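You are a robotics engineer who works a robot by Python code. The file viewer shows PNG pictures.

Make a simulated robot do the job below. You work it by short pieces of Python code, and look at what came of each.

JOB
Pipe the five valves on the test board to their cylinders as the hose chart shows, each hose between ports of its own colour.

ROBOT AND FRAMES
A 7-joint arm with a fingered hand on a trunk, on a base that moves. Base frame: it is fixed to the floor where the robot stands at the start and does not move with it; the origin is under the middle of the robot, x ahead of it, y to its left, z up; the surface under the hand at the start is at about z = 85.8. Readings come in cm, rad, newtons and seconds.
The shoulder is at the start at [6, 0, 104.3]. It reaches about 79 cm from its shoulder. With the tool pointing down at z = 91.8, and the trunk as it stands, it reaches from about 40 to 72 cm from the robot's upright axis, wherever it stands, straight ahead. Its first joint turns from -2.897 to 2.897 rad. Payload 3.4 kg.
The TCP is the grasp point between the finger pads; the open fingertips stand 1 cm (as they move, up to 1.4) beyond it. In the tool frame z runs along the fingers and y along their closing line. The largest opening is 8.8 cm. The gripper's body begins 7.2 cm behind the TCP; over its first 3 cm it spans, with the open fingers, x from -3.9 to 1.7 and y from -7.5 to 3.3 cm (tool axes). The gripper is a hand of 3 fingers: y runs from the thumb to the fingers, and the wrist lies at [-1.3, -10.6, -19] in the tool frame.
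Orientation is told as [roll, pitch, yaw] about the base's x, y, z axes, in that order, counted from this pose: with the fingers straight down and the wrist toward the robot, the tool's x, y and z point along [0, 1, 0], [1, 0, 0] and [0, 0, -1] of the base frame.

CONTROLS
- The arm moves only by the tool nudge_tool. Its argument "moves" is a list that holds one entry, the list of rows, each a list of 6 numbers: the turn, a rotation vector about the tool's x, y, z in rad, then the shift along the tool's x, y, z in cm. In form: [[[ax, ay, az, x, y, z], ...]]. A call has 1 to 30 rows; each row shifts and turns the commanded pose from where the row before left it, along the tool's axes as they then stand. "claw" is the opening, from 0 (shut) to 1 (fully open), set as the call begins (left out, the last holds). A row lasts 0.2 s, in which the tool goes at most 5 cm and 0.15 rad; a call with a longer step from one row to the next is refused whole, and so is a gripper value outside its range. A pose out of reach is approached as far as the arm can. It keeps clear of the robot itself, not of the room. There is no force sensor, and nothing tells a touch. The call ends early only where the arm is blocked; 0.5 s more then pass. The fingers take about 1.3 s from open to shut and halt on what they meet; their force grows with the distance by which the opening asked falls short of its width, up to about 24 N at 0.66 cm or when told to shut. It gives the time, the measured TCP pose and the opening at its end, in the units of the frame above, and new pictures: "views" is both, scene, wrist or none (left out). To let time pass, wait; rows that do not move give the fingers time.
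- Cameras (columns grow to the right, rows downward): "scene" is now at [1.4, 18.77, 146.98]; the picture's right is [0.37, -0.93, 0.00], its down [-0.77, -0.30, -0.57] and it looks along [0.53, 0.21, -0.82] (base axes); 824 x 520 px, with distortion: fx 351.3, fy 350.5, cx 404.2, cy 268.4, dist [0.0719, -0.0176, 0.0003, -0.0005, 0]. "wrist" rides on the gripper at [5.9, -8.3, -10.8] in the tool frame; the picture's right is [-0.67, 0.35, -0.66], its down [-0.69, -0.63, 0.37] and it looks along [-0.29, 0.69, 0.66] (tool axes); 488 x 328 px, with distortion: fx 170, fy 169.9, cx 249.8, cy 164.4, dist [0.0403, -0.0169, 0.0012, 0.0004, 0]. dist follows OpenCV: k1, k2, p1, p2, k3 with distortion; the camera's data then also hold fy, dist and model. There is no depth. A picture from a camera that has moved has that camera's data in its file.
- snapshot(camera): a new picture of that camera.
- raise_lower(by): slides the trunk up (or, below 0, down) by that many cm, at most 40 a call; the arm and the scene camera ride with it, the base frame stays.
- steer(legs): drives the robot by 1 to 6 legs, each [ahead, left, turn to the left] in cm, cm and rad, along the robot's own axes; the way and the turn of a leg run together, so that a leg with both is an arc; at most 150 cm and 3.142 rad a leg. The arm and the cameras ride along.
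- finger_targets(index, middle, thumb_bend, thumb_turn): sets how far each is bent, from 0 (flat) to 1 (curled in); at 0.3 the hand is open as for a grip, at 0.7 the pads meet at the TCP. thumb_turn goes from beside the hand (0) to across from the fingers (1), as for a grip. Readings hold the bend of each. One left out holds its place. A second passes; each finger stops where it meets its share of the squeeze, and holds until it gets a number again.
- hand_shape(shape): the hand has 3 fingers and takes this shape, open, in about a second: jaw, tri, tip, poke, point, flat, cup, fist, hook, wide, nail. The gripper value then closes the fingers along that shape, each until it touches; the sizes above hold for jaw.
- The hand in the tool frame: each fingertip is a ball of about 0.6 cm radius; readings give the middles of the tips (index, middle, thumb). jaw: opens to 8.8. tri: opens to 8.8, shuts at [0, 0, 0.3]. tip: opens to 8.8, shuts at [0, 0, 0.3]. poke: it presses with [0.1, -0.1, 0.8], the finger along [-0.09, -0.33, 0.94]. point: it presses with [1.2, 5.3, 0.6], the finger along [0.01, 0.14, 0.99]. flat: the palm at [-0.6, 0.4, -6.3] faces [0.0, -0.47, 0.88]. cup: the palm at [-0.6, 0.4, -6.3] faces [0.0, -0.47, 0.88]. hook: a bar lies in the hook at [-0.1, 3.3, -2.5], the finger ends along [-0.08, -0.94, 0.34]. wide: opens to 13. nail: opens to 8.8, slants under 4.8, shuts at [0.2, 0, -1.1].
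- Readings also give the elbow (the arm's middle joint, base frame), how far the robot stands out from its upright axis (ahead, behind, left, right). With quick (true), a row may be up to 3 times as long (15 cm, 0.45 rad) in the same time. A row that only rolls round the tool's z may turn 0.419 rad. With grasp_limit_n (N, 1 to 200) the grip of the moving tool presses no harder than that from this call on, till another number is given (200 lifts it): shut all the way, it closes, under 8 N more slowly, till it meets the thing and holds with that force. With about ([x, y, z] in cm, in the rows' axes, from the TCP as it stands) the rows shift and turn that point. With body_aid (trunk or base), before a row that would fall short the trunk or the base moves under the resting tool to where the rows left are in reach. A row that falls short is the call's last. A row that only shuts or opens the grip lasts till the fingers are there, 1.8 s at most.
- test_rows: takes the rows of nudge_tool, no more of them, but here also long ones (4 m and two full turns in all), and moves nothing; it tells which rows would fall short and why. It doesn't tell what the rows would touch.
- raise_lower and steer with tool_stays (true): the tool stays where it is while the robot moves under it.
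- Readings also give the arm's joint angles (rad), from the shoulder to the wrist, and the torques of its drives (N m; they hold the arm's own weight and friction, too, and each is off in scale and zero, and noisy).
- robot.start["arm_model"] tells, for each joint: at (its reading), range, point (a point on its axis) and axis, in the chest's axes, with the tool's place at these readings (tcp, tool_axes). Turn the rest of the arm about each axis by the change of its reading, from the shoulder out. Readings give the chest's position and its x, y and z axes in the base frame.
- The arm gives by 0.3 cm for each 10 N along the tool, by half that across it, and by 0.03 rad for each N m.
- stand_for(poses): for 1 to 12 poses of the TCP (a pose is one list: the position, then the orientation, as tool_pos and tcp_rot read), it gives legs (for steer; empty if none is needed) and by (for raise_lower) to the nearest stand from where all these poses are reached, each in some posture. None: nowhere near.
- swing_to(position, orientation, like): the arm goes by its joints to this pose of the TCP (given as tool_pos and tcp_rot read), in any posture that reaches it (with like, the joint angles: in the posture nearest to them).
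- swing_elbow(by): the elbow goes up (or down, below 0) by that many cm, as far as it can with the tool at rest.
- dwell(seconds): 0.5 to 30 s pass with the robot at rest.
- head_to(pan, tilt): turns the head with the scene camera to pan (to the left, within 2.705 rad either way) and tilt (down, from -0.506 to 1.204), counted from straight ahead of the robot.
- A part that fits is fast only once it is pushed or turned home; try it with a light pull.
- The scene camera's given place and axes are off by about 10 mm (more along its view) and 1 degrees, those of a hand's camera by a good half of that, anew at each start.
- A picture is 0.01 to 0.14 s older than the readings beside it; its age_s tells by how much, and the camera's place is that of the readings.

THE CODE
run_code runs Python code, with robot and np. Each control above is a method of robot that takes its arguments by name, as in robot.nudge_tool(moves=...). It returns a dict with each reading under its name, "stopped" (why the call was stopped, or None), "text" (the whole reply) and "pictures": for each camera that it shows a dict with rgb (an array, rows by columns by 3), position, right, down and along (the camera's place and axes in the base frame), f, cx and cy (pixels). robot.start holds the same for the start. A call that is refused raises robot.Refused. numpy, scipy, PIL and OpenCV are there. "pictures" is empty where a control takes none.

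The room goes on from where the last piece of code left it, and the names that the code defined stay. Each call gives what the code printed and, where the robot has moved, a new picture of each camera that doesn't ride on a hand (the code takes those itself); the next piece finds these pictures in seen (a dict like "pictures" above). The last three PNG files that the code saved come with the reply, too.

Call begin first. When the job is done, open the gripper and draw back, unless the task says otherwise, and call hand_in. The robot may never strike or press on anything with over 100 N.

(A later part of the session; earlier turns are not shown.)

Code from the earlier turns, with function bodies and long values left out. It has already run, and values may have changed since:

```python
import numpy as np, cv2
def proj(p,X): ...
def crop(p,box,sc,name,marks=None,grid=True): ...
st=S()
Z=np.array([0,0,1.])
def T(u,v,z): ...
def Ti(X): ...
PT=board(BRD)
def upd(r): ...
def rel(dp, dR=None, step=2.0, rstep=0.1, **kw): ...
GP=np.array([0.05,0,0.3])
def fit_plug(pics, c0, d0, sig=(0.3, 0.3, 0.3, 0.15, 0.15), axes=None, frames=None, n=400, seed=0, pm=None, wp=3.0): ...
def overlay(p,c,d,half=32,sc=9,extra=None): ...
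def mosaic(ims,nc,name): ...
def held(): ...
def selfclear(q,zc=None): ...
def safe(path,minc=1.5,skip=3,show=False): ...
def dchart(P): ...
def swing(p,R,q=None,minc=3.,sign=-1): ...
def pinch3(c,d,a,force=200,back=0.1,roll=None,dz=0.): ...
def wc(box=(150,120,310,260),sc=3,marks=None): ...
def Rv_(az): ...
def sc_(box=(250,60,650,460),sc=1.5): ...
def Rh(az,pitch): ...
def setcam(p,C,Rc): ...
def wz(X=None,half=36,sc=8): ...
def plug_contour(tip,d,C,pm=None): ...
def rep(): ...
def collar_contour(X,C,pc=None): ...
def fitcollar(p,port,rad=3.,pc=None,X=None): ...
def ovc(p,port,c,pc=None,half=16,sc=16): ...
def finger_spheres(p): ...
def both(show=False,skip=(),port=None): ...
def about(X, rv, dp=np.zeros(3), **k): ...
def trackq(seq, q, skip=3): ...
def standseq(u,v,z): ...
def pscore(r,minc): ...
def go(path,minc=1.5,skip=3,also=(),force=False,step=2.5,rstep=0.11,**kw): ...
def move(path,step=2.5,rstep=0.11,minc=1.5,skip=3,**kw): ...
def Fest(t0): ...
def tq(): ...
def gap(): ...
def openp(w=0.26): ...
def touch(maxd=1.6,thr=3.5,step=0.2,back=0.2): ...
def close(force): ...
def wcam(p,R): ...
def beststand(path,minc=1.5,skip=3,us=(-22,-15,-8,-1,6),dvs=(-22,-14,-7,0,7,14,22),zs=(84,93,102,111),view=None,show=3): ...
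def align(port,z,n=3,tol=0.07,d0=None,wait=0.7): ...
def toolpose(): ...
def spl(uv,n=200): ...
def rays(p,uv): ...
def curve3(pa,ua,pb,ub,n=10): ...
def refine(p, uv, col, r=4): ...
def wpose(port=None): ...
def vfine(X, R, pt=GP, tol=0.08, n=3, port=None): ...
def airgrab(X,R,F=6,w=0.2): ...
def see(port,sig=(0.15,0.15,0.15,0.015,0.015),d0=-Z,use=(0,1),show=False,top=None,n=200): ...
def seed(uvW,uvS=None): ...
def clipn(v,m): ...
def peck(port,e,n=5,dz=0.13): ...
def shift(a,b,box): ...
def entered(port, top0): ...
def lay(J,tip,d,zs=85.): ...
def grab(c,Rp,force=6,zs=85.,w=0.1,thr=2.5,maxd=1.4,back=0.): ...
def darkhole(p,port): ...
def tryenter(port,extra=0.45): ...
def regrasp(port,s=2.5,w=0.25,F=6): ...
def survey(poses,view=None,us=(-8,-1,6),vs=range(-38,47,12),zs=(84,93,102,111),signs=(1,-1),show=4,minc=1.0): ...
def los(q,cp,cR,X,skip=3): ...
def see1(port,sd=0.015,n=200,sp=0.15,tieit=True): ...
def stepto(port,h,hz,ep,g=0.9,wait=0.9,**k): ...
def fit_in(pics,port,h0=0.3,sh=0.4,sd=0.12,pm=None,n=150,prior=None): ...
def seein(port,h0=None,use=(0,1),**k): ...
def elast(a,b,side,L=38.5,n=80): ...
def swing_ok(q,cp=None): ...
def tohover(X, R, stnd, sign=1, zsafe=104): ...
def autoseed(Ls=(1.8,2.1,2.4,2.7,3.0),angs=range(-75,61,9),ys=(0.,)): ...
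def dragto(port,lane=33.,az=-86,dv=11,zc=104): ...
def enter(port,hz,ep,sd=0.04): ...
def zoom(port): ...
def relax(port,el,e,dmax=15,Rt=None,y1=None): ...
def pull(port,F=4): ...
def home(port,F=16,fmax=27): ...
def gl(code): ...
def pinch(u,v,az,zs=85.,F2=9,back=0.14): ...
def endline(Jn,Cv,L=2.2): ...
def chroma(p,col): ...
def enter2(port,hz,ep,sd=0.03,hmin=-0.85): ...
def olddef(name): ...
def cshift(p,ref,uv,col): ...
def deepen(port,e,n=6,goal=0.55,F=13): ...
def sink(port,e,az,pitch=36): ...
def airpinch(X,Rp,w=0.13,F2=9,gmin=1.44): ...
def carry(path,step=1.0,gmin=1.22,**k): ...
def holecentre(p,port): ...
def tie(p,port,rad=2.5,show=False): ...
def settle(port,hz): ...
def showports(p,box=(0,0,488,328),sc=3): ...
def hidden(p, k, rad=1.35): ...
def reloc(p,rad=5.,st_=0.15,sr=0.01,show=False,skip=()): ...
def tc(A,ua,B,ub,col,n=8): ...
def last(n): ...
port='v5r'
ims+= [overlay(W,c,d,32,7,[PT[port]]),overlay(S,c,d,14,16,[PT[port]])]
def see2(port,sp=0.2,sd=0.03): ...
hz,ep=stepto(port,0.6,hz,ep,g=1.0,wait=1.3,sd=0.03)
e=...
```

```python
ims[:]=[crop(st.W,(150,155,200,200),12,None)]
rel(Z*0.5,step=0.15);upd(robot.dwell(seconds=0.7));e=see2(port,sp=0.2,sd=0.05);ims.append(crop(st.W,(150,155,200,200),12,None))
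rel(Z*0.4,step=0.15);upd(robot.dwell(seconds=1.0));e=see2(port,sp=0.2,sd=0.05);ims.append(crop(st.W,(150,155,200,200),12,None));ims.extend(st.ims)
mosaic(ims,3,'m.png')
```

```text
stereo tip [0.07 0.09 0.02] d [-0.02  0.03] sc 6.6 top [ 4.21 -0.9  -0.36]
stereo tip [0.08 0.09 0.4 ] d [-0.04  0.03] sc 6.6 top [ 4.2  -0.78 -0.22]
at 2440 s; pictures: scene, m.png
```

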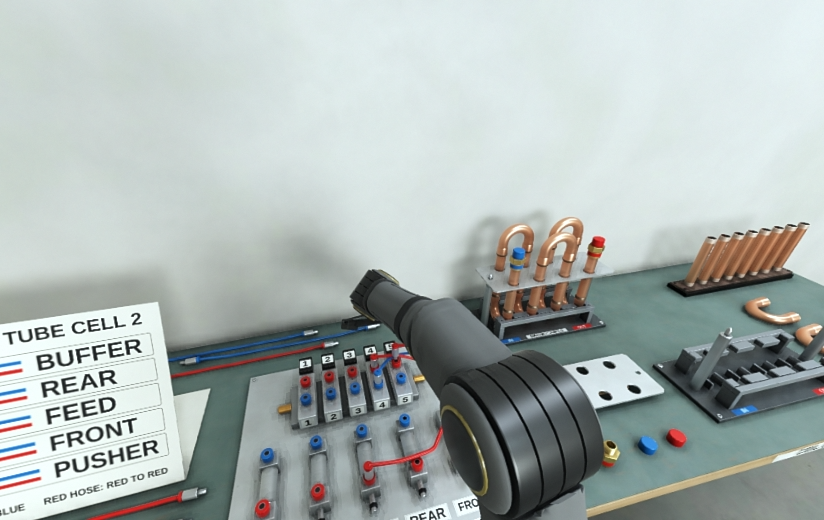

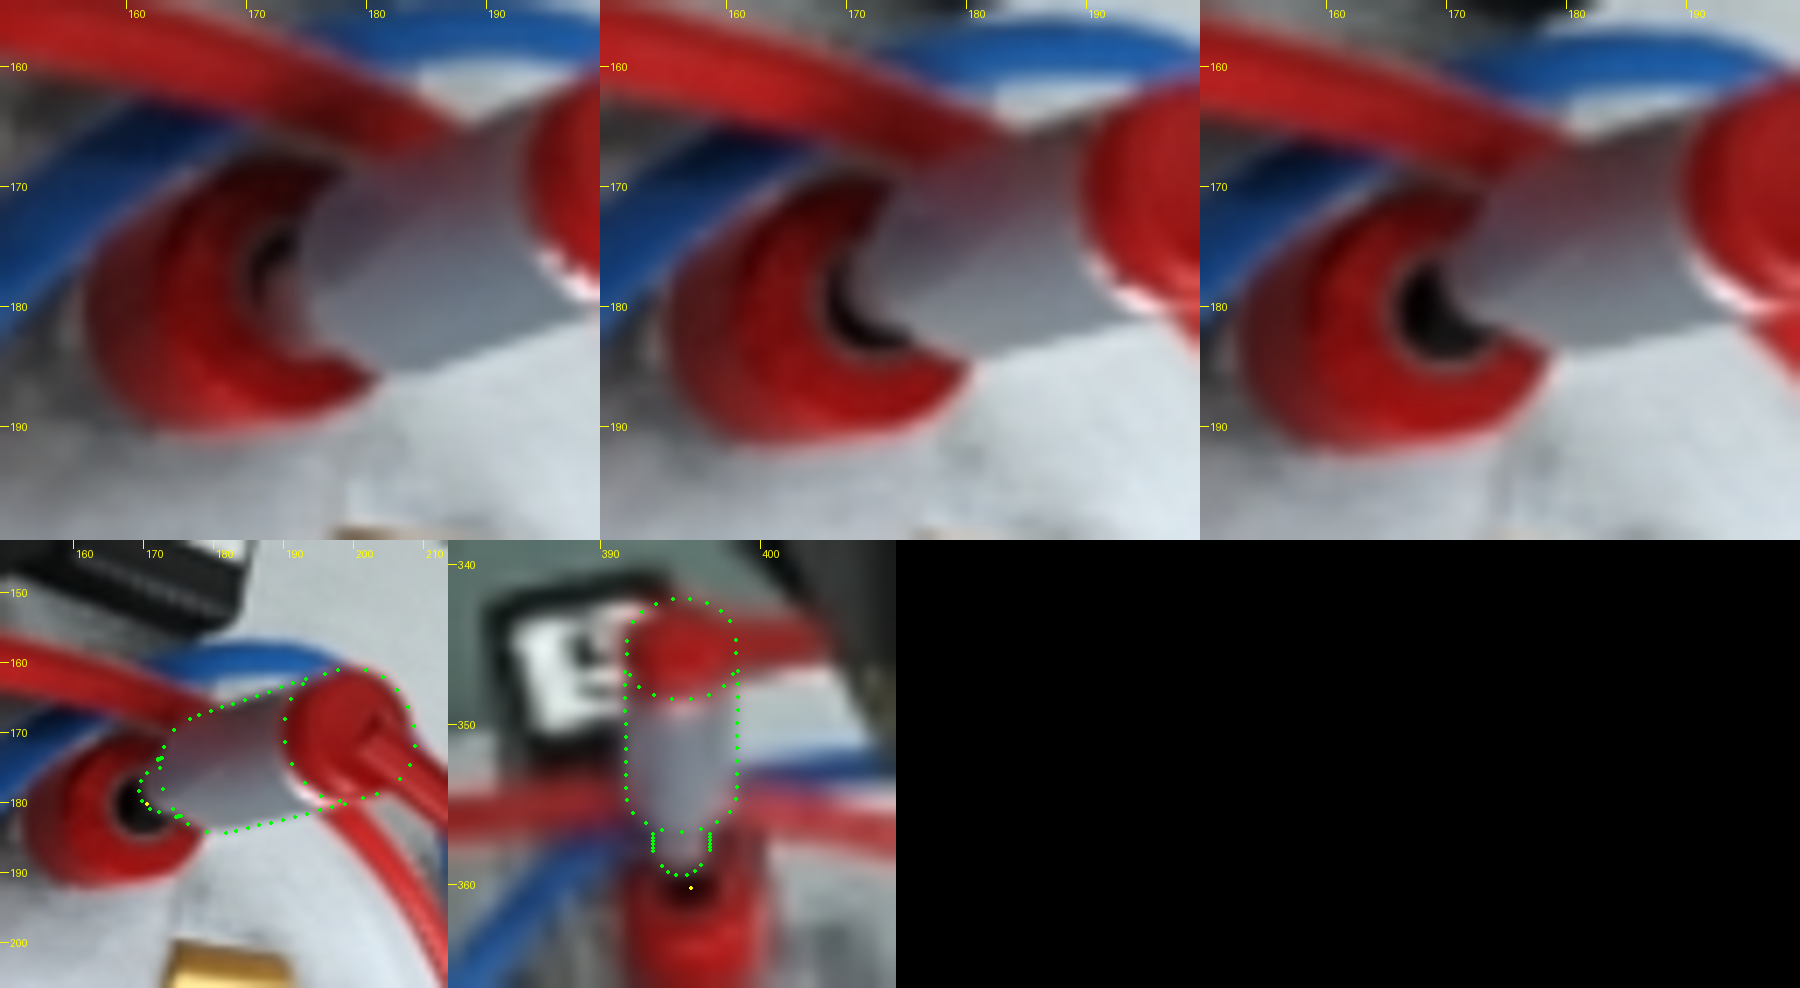

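```python
ims[:]=[]
rel(-e*[1,1,0]*0.9-Z*0.2,step=0.06);upd(robot.dwell(seconds=1.2));e=see2(port,sp=0.15,sd=0.04);ims.append(crop(st.W,(155,160,195,200),11,None))
for k in range(5):
    rel(-e*[1,1,0]*0.5*(e[2]>0.05)-Z*0.12,step=0.04);upd(robot.dwell(seconds=0.7));e=see2(port,sp=0.15,sd=0.04);ims.append(crop(st.W,(155,160,195,200),11,None))
    if np.hypot(e[0],e[1])>0.22: break
mosaic(ims+st.ims,4,'m.png')
```

```text
stereo tip [-0.01  0.04  0.16] d [-0.02  0.03] sc 6.8 top [ 4.22 -0.88 -0.31]
stereo tip [ 0.06 -0.05  0.14] d [-0.03  0.03] sc 6.7 top [ 4.21 -0.8  -0.2 ]
stereo tip [-0.07 -0.11  0.03] d [-0.02  0.03] sc 6.7 top [ 4.22 -0.88 -0.34]
stereo tip [-0.04  0.28 -0.06] d [-0.02  0.09] sc 6.6 top [ 4.21 -0.89 -0.36]
at 2448 s; pictures: scene, m.png
```

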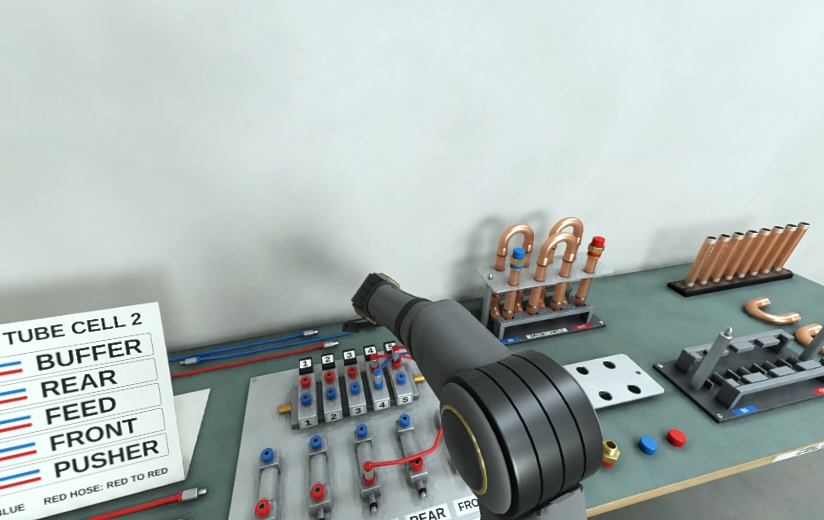

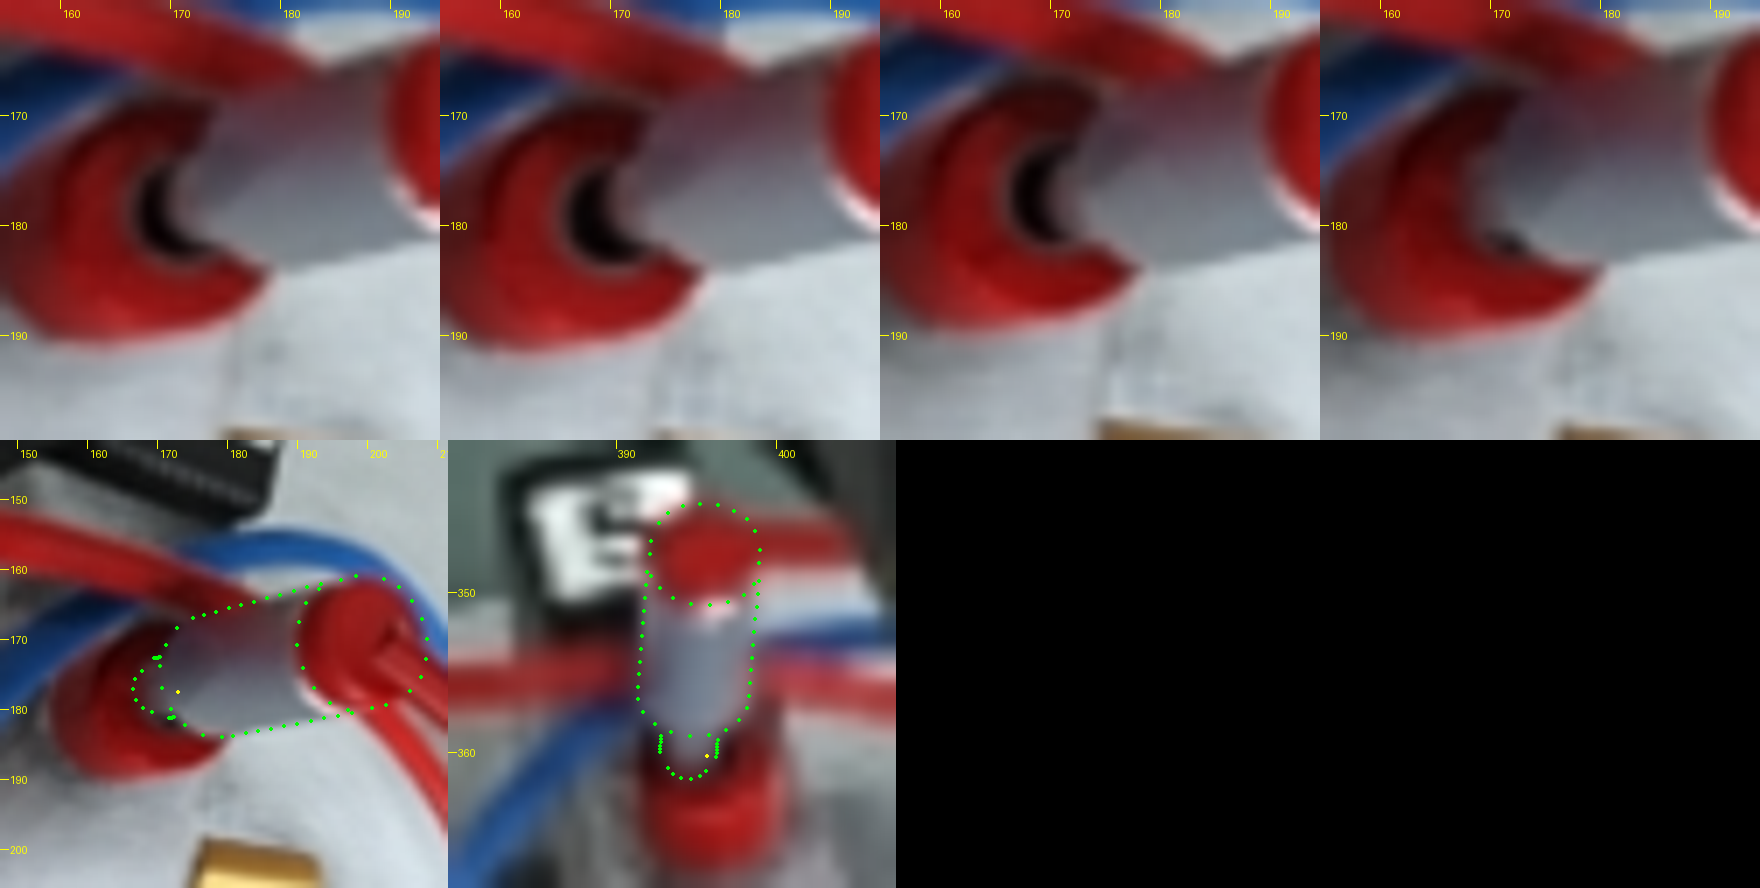

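```python
ims[:]=[]
for k in range(4):
    h_=e*[1,1,0];n_=np.linalg.norm(h_)
    if n_<0.12: break
    rel(-h_/n_*0.09,step=0.045);upd(robot.dwell(seconds=0.7));e=see2(port,sp=0.15,sd=0.05);ims.append(crop(st.W,(155,160,195,200),11,None));print('   J',Ti(e-3.87*st.d)[:2].round(2))
mosaic(ims+st.ims,4,'m.png')
```

```text
stereo tip [-0.03  0.27 -0.02] d [-0.    0.11] sc 6.6 top [ 4.19 -0.95 -0.39]
   J [-0.02 -0.14]
stereo tip [ 0.01  0.25 -0.05] d [-0.02  0.16] sc 6.6 top [ 4.19 -0.87 -0.38]
   J [ 0.08 -0.36]
stereo tip [ 0.    0.26 -0.04] d [-0.02  0.16] sc 6.6 top [ 4.18 -0.87 -0.38]
   J [ 0.08 -0.37]
stereo tip [-0.    0.22 -0.02] d [-0.03  0.19] sc 6.7 top [ 4.19 -0.86 -0.34]
   J [ 0.1  -0.51]
at 2454 s; pictures: scene, m.png
```

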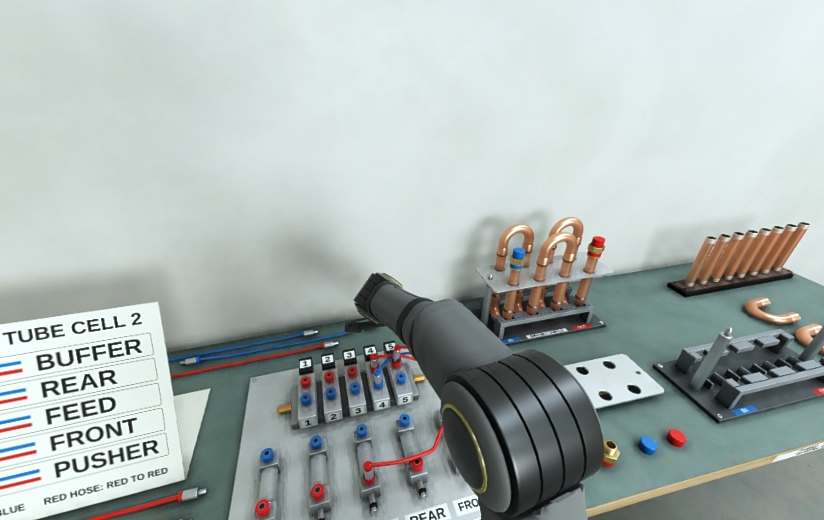

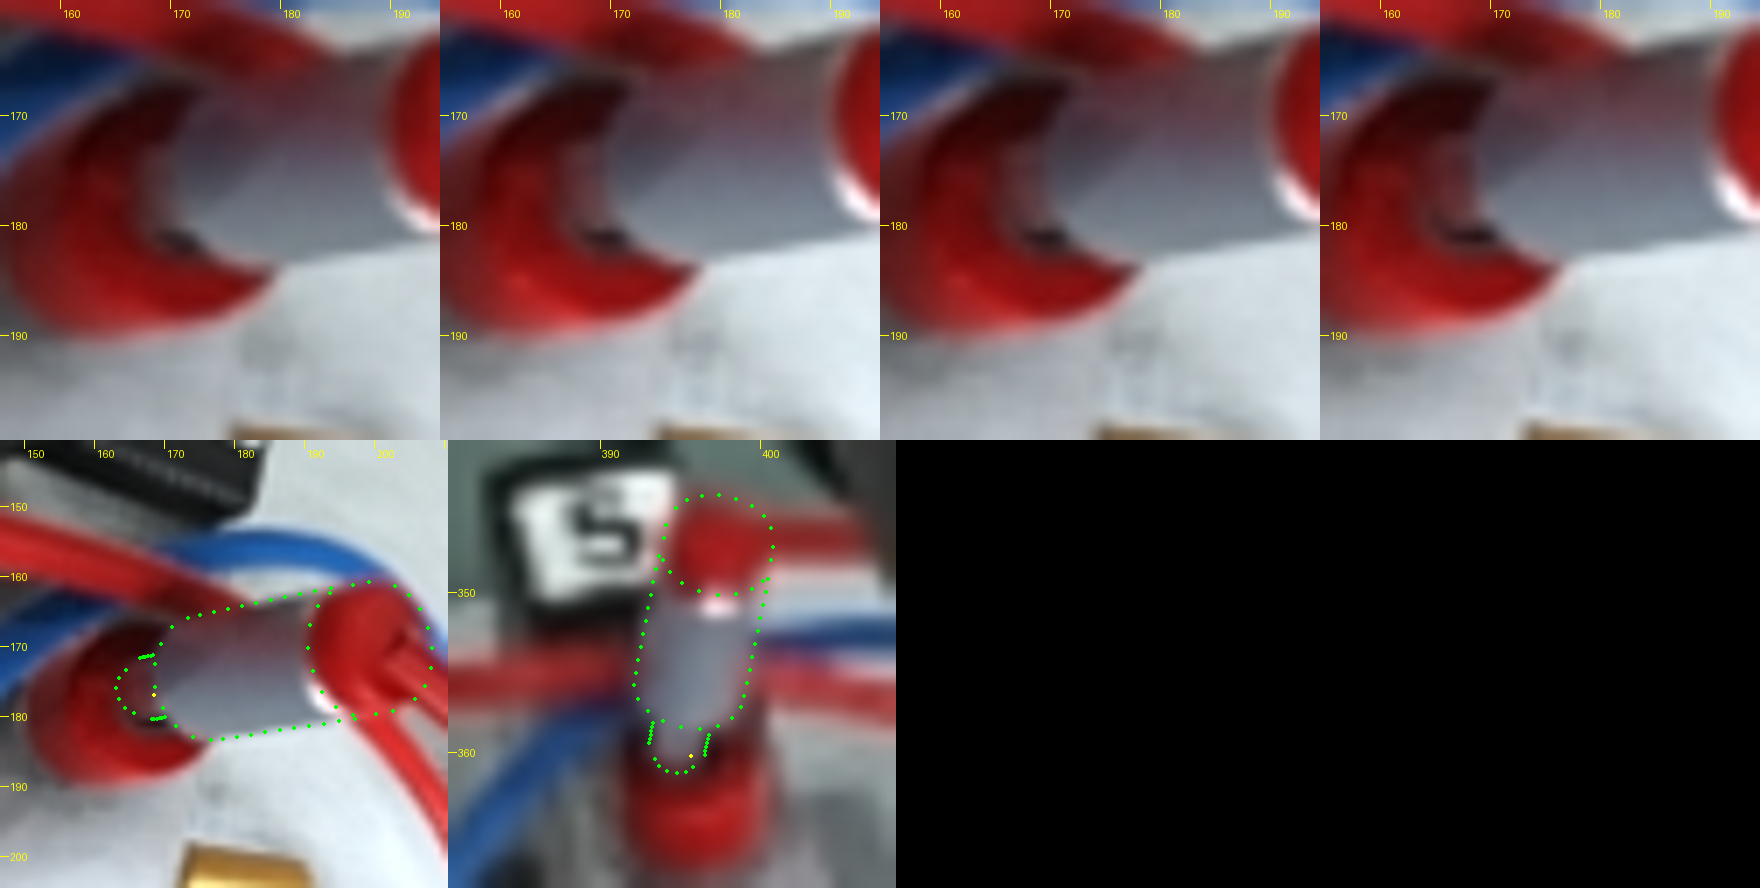

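```python
def tryin(port,e,n=4):
    ims[:]=[]
    for a in range(n):
        J=e-3.87*st.d
        if e[2]<0.05:
            rel(-(J*[1,1,0]+3.87*st.dfree*[1,1,0])*0.9,step=0.08);rel(Z*(0.2+max(0,st.ztop-st.top[2])),step=0.08);upd(robot.dwell(seconds=1.0));e=see2(port,sp=0.2,sd=0.06)
        for k in range(4):
            if np.hypot(e[0],e[1])<0.07 and 0.03<e[2]<0.22: break
            rel(-e*[1,1,0]*0.8+Z*(0.13-e[2])*0.8,step=0.05);upd(robot.dwell(seconds=1.0));e=see2(port,sp=0.12,sd=0.03)
        ims.append(crop(st.W,(lambda m:(m[0]-18,m[1]-18,m[0]+22,m[1]+22))(proj(st.W,PT[port])),9,None))
        rel(-Z*(e[2]+0.3),step=0.11);upd(robot.dwell(seconds=0.7));e=see2(port,sp=0.2,sd=0.05);print('--- attempt',a)
        ims.append(crop(st.W,(lambda m:(m[0]-18,m[1]-18,m[0]+22,m[1]+22))(proj(st.W,PT[port])),9,None))
        if np.hypot(e[0],e[1])<0.17: break
    mosaic(ims+st.ims,5,'m.png');return e
st.dfree=T(-0.025,0.03,-1);st.ztop=-0.25
e=tryin(port,e,3)
```

```text
stereo tip [ 0.02 -0.06 -0.01] d [-0.02  0.02] sc 6.6 top [ 4.23 -0.87 -0.33]
stereo tip [-0.04 -0.04  0.08] d [-0.02  0.02] sc 6.7 top [ 4.22 -0.85 -0.27]
stereo tip [-0.32  0.39 -0.01] d [-0.1   0.13] sc 6.8 top [ 4.21 -0.87 -0.41]
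--- attempt 0
stereo tip [ 0.15 -0.04  0.11] d [-0.01  0.04] sc 6.7 top [ 4.21 -0.79 -0.19]
stereo tip [-0.07  0.05  0.1 ] d [-0.02  0.02] sc 6.8 top [ 4.22 -0.86 -0.3 ]
stereo tip [-0.02 -0.03  0.16] d [-0.03  0.03] sc 6.8 top [ 4.21 -0.79 -0.22]
stereo tip [ 0.04  0.26 -0.07] d [0.01 0.09] sc 6.8 top [ 4.19 -0.8  -0.47]
--- attempt 1
stereo tip [ 0.   -0.13  0.06] d [-0.03  0.02] sc 6.8 top [ 4.22 -0.81 -0.22]
stereo tip [0.02 0.06 0.14] d [-0.03  0.03] sc 6.7 top [ 4.23 -0.78 -0.18]
stereo tip [ 0.06  0.25 -0.07] d [-0.    0.08] sc 6.8 top [ 4.19 -0.85 -0.37]
--- attempt 2
at 2479 s; pictures: scene, m.png
```

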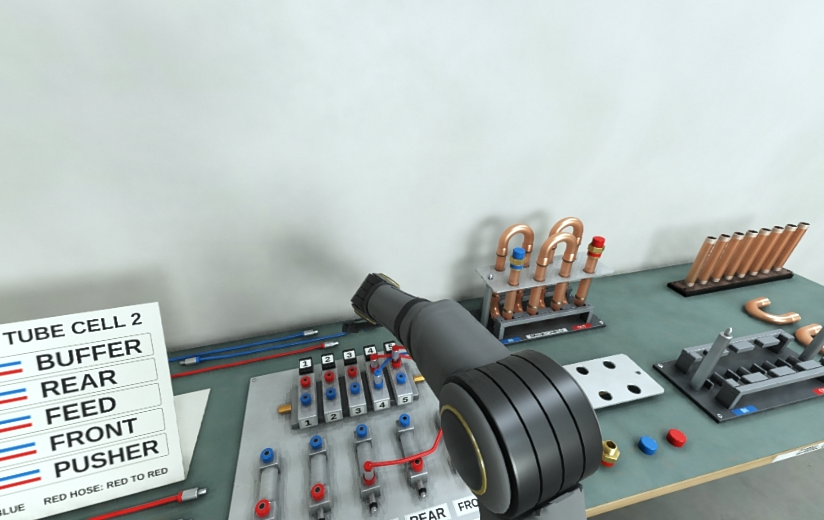

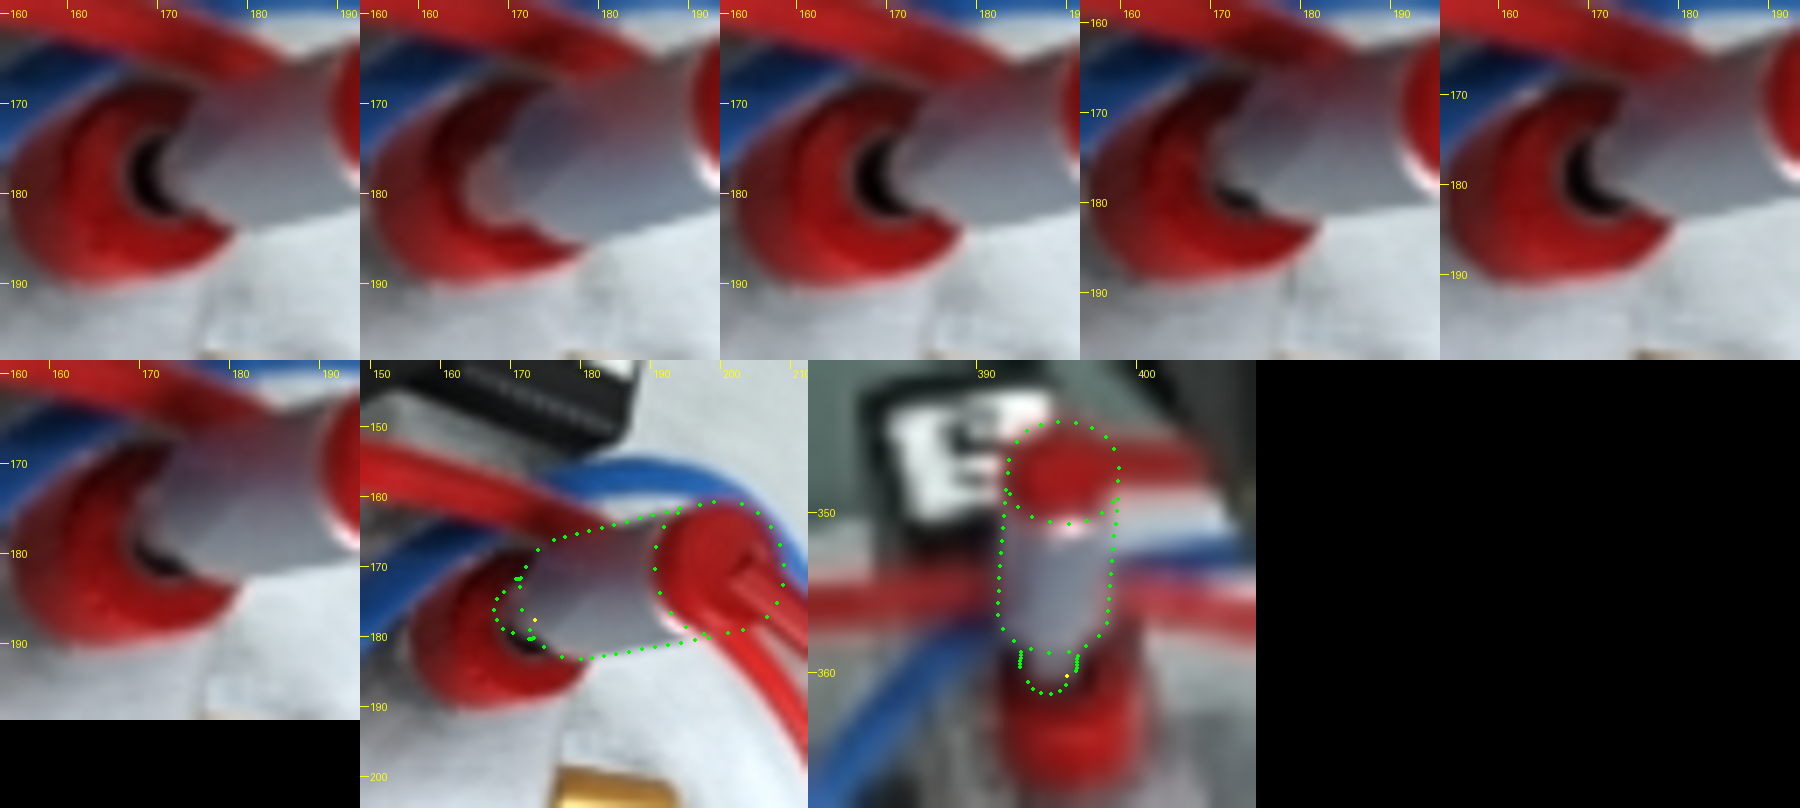

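```python
rel(Z*1.3+T(-0.3,0.45,0),step=0.2);upd(robot.dwell(seconds=1.2));e=see2(port,sp=0.25,sd=0.05)
hz,ep=see1(port,sd=0.03);hz,sh=enter2(port,hz,ep,hmin=-0.4)
ims0=list(ims);e=see2(port,sp=0.2,sd=0.05);mosaic(ims0+st.ims,5,'m.png')
```

```text
stereo tip [-0.25  0.42  0.97] d [-0.02  0.02] sc 6.3 top [ 4.22 -0.82 -0.28]
h 0.96 plane err [ 0.01 -0.07] d [-0.02  0.03] sc 6.1 top [ 4.2  -0.82 -0.31] yfree -0.73
h 0.81 plane err [-0.    0.18] d [-0.02  0.06] sc 6.1 top [ 4.19 -0.82 -0.26] yfree -0.74
h 0.79 plane err [ 0.04 -0.14] d [-0.02  0.03] sc 6.3 top [ 4.18 -0.82 -0.24] yfree -0.79
(0.8, [0.03, -0.09], [0.0, 0.0])
(0.48, [-0.0, -0.01], [0.1, 0.1])
(0.34, [-0.02, 0.0], [-0.1, 0.1])
(0.1, [0.0, -0.01], [-0.2, 0.1])
(-0.03, [0.02, -0.0], [-0.2, 0.1])
(-0.26, [0.02, 0.02], [0.6, -0.1])
(-0.33, [-0.02, -0.0], [1.7, -0.7])
dark 0.00
stereo tip [-0.18  0.15 -0.02] d [-0.09  0.11] sc 6.5 top [ 4.18 -0.85 -0.54]
at 2496 s; pictures: scene, m.png
```

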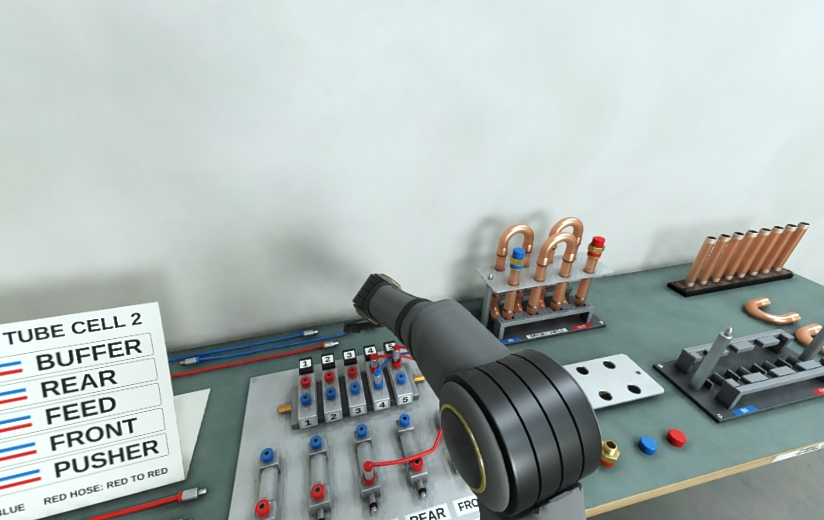

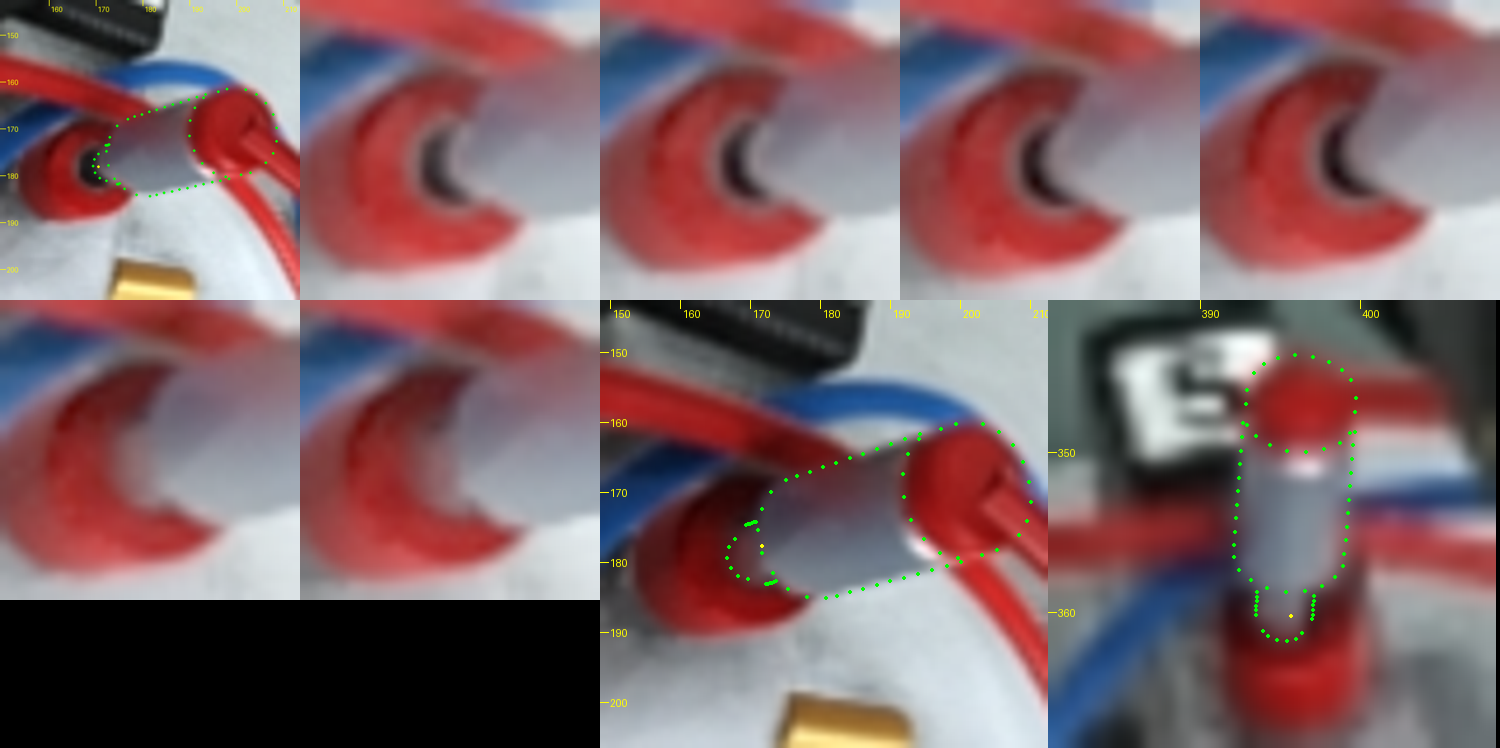

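```python
ims[:]=[]
def zc(port,sc=9): 
    m=proj(st.W,PT[port]);return crop(st.W,(m[0]-18,m[1]-18,m[0]+22,m[1]+22),sc,None)
for k in range(5):
    J=e-3.87*st.d;tgt=e*[1,1,0]*1.0
    r=st.tp+st.tR@GP-(PT[port]+J);L=np.linalg.norm(r);e0=np.arcsin(r[2]/L);e1=e0-np.radians(0 if k==0 else 6);h=r*[1,1,0]/np.hypot(r[0],r[1]);r1=L*(np.cos(e1)*h+np.sin(e1)*Z)
    rel(r1-r+clipn(tgt-J*[1,1,0],0.35)*0.8,step=0.1);upd(robot.dwell(seconds=0.6));e=see2(port,sp=0.2,sd=0.05);ims.append(zc(port));print('   J',Ti(e-3.87*st.d).round(2),'el %.0f'%np.degrees(e1),gap())
    if np.hypot(e[0],e[1])>0.45: break
mosaic(ims+st.ims,5,'m.png')
```

```text
stereo tip [-0.19  0.22 -0.02] d [-0.05  0.07] sc 6.6 top [ 4.14 -0.83 -0.58]
   J [-0.01 -0.04  3.83] el 3 1.28
stereo tip [-0.17  0.23 -0.05] d [0.01 0.02] sc 6.7 top [ 3.99 -0.88 -1.08]
   J [-0.22  0.16  3.82] el -4 1.28
stereo tip [-0.17  0.2  -0.08] d [-0.02  0.02] sc 6.6 top [ 3.79 -0.85 -1.55]
   J [-0.08  0.13  3.79] el -11 1.28
stereo tip [-0.18  0.23 -0.07] d [ 0.03 -0.01] sc 6.7 top [ 3.6  -0.95 -1.89]
   J [-0.29  0.28  3.8 ] el -18 1.28
stereo tip [-0.18  0.2  -0.06] d [ 0.01 -0.  ] sc 6.7 top [ 3.27 -0.87 -2.29]
   J [-0.23  0.2   3.81] el -23 1.28
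at 2505 s; pictures: scene, m.png
```

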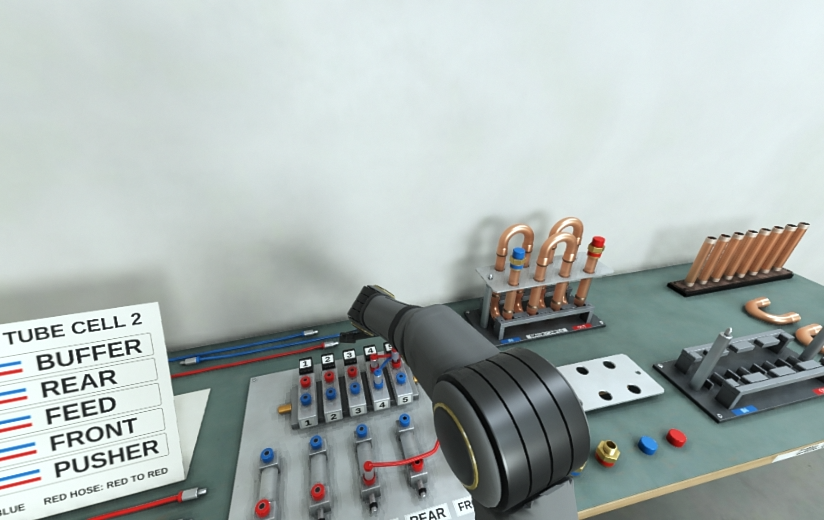

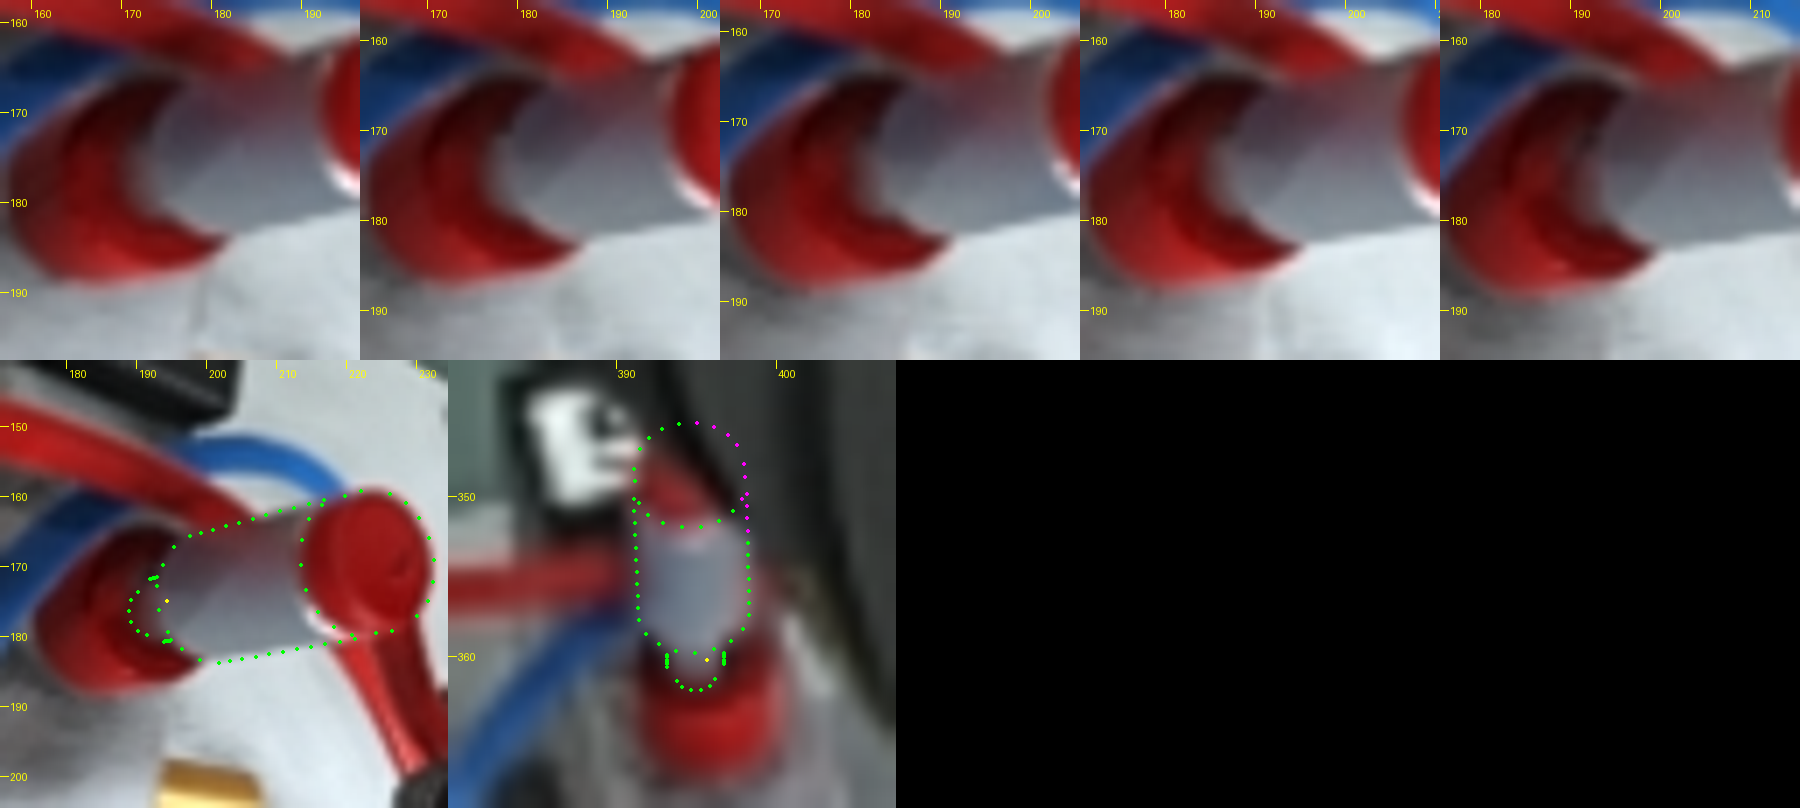

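```python
ims[:]=[]
for k in range(5):
    n_=e*[1,1,0];n_/=np.linalg.norm(n_)
    rel(n_*0.25-Z*0.03,step=0.1);upd(robot.dwell(seconds=0.6));e=see2(port,sp=0.2,sd=0.07);ims.append(zc(port));print('   J',Ti(e-3.87*st.d).round(2),gap())
    if np.hypot(e[0],e[1])>0.45 or np.hypot(e[0],e[1])<0.13 or e@n_<0: break
mosaic(ims+st.ims,5,'m.png')
```

```text
stereo tip [-0.19  0.22 -0.07] d [ 0.06 -0.03] sc 6.8 top [ 3.26 -0.94 -2.26]
   J [-0.43  0.32  3.79] 1.28
weak tie 4.4 stereo tip [-0.16  0.25 -0.07] d [ 0.18 -0.09] sc 6.6 top [ 3.19 -1.16 -2.15]
   J [-0.87  0.59  3.72] 1.28
stereo tip [-0.14  0.22 -0.1 ] d [ 0.23 -0.17] sc 6.3 top [ 3.21 -1.23 -2.04]
   J [-1.04  0.87  3.6 ] 1.28
stereo tip [-0.55  1.37 -0.57] d [ 0.16 -0.05] sc 5.3 top [ 3.61 -1.43 -1.88]
   J [-1.16  1.55  3.24] 1.28
at 2512 s; pictures: scene, m.png
```

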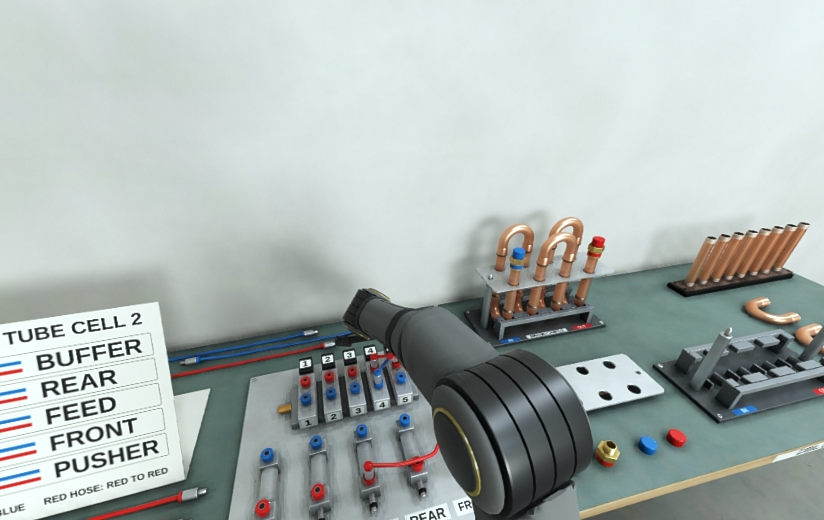

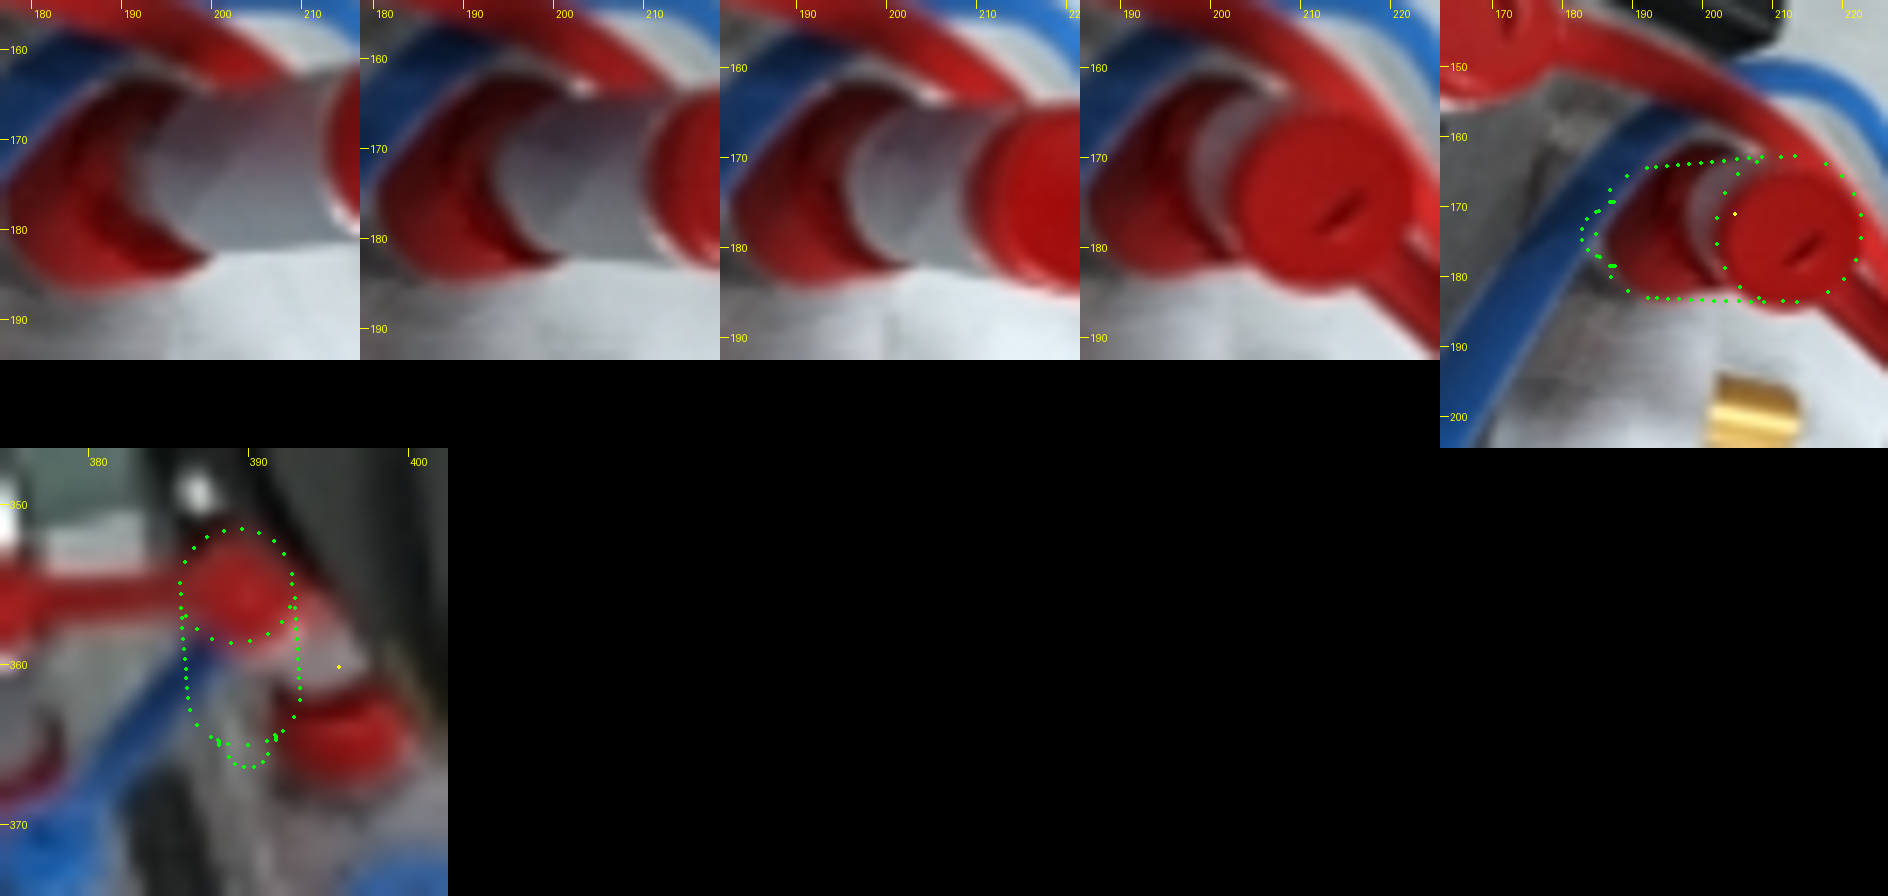

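```python
def see3(port,tip0,J0,sp=0.15,sd=0.06):
    W,S=both(port=port);toolpose();d0=(tip0-J0)/np.linalg.norm(tip0-J0)
    c,d,sc=fit_plug([W,S],PT[port]+tip0-2.3*d0,d0,(sp,sp,sp,sd,sd),n=300,wp=1.);st.top=st.tR.T@(c-1.57*d-st.tp);st.y0=float(st.top[1]);st.c=c;st.d=d;e=c+2.3*d-PT[port]
    print('tip',Ti(e).round(2),'J',Ti(e-3.87*d).round(2),'sc %.1f'%sc,'top',st.top.round(2),gap())
    st.ims=[overlay(W,c,d,32,7,[PT[port]]),overlay(S,c,d,14,16,[PT[port]])];return e
e=see3(port,T(0,0,-0.15),T(-1.5,1.45,3.1),0.2,0.1);ims[:]=st.ims
for k in range(3):
    J=e-3.87*st.d;dp=-clipn(J*[1,1,0],0.35);rel(dp+Z*0.12,step=0.12);upd(robot.dwell(seconds=0.5));e=see3(port,e,J+dp*1.4,0.12,0.07);ims.extend(st.ims)
mosaic(ims,4,'m.png')
```

```text
tip [-0.21  0.05 -0.05] J [-1.28  1.69  3.29] sc 6.2 top [ 3.65 -1.6  -1.93] 1.28
tip [-0.1  -0.23  0.2 ] J [-1.2   1.46  3.5 ] sc 6.1 top [ 3.61 -1.71 -2.06] 1.28
tip [ 0.25  0.06 -0.29] J [-0.78  0.7   3.38] sc 5.9 top [ 3.37 -1.3  -1.72] 1.28
tip [ 0.18 -0.18 -0.21] J [-0.28  0.47  3.58] sc 6.3 top [ 3.45 -1.18 -1.79] 1.28
at 2517 s; pictures: scene, m.png
```

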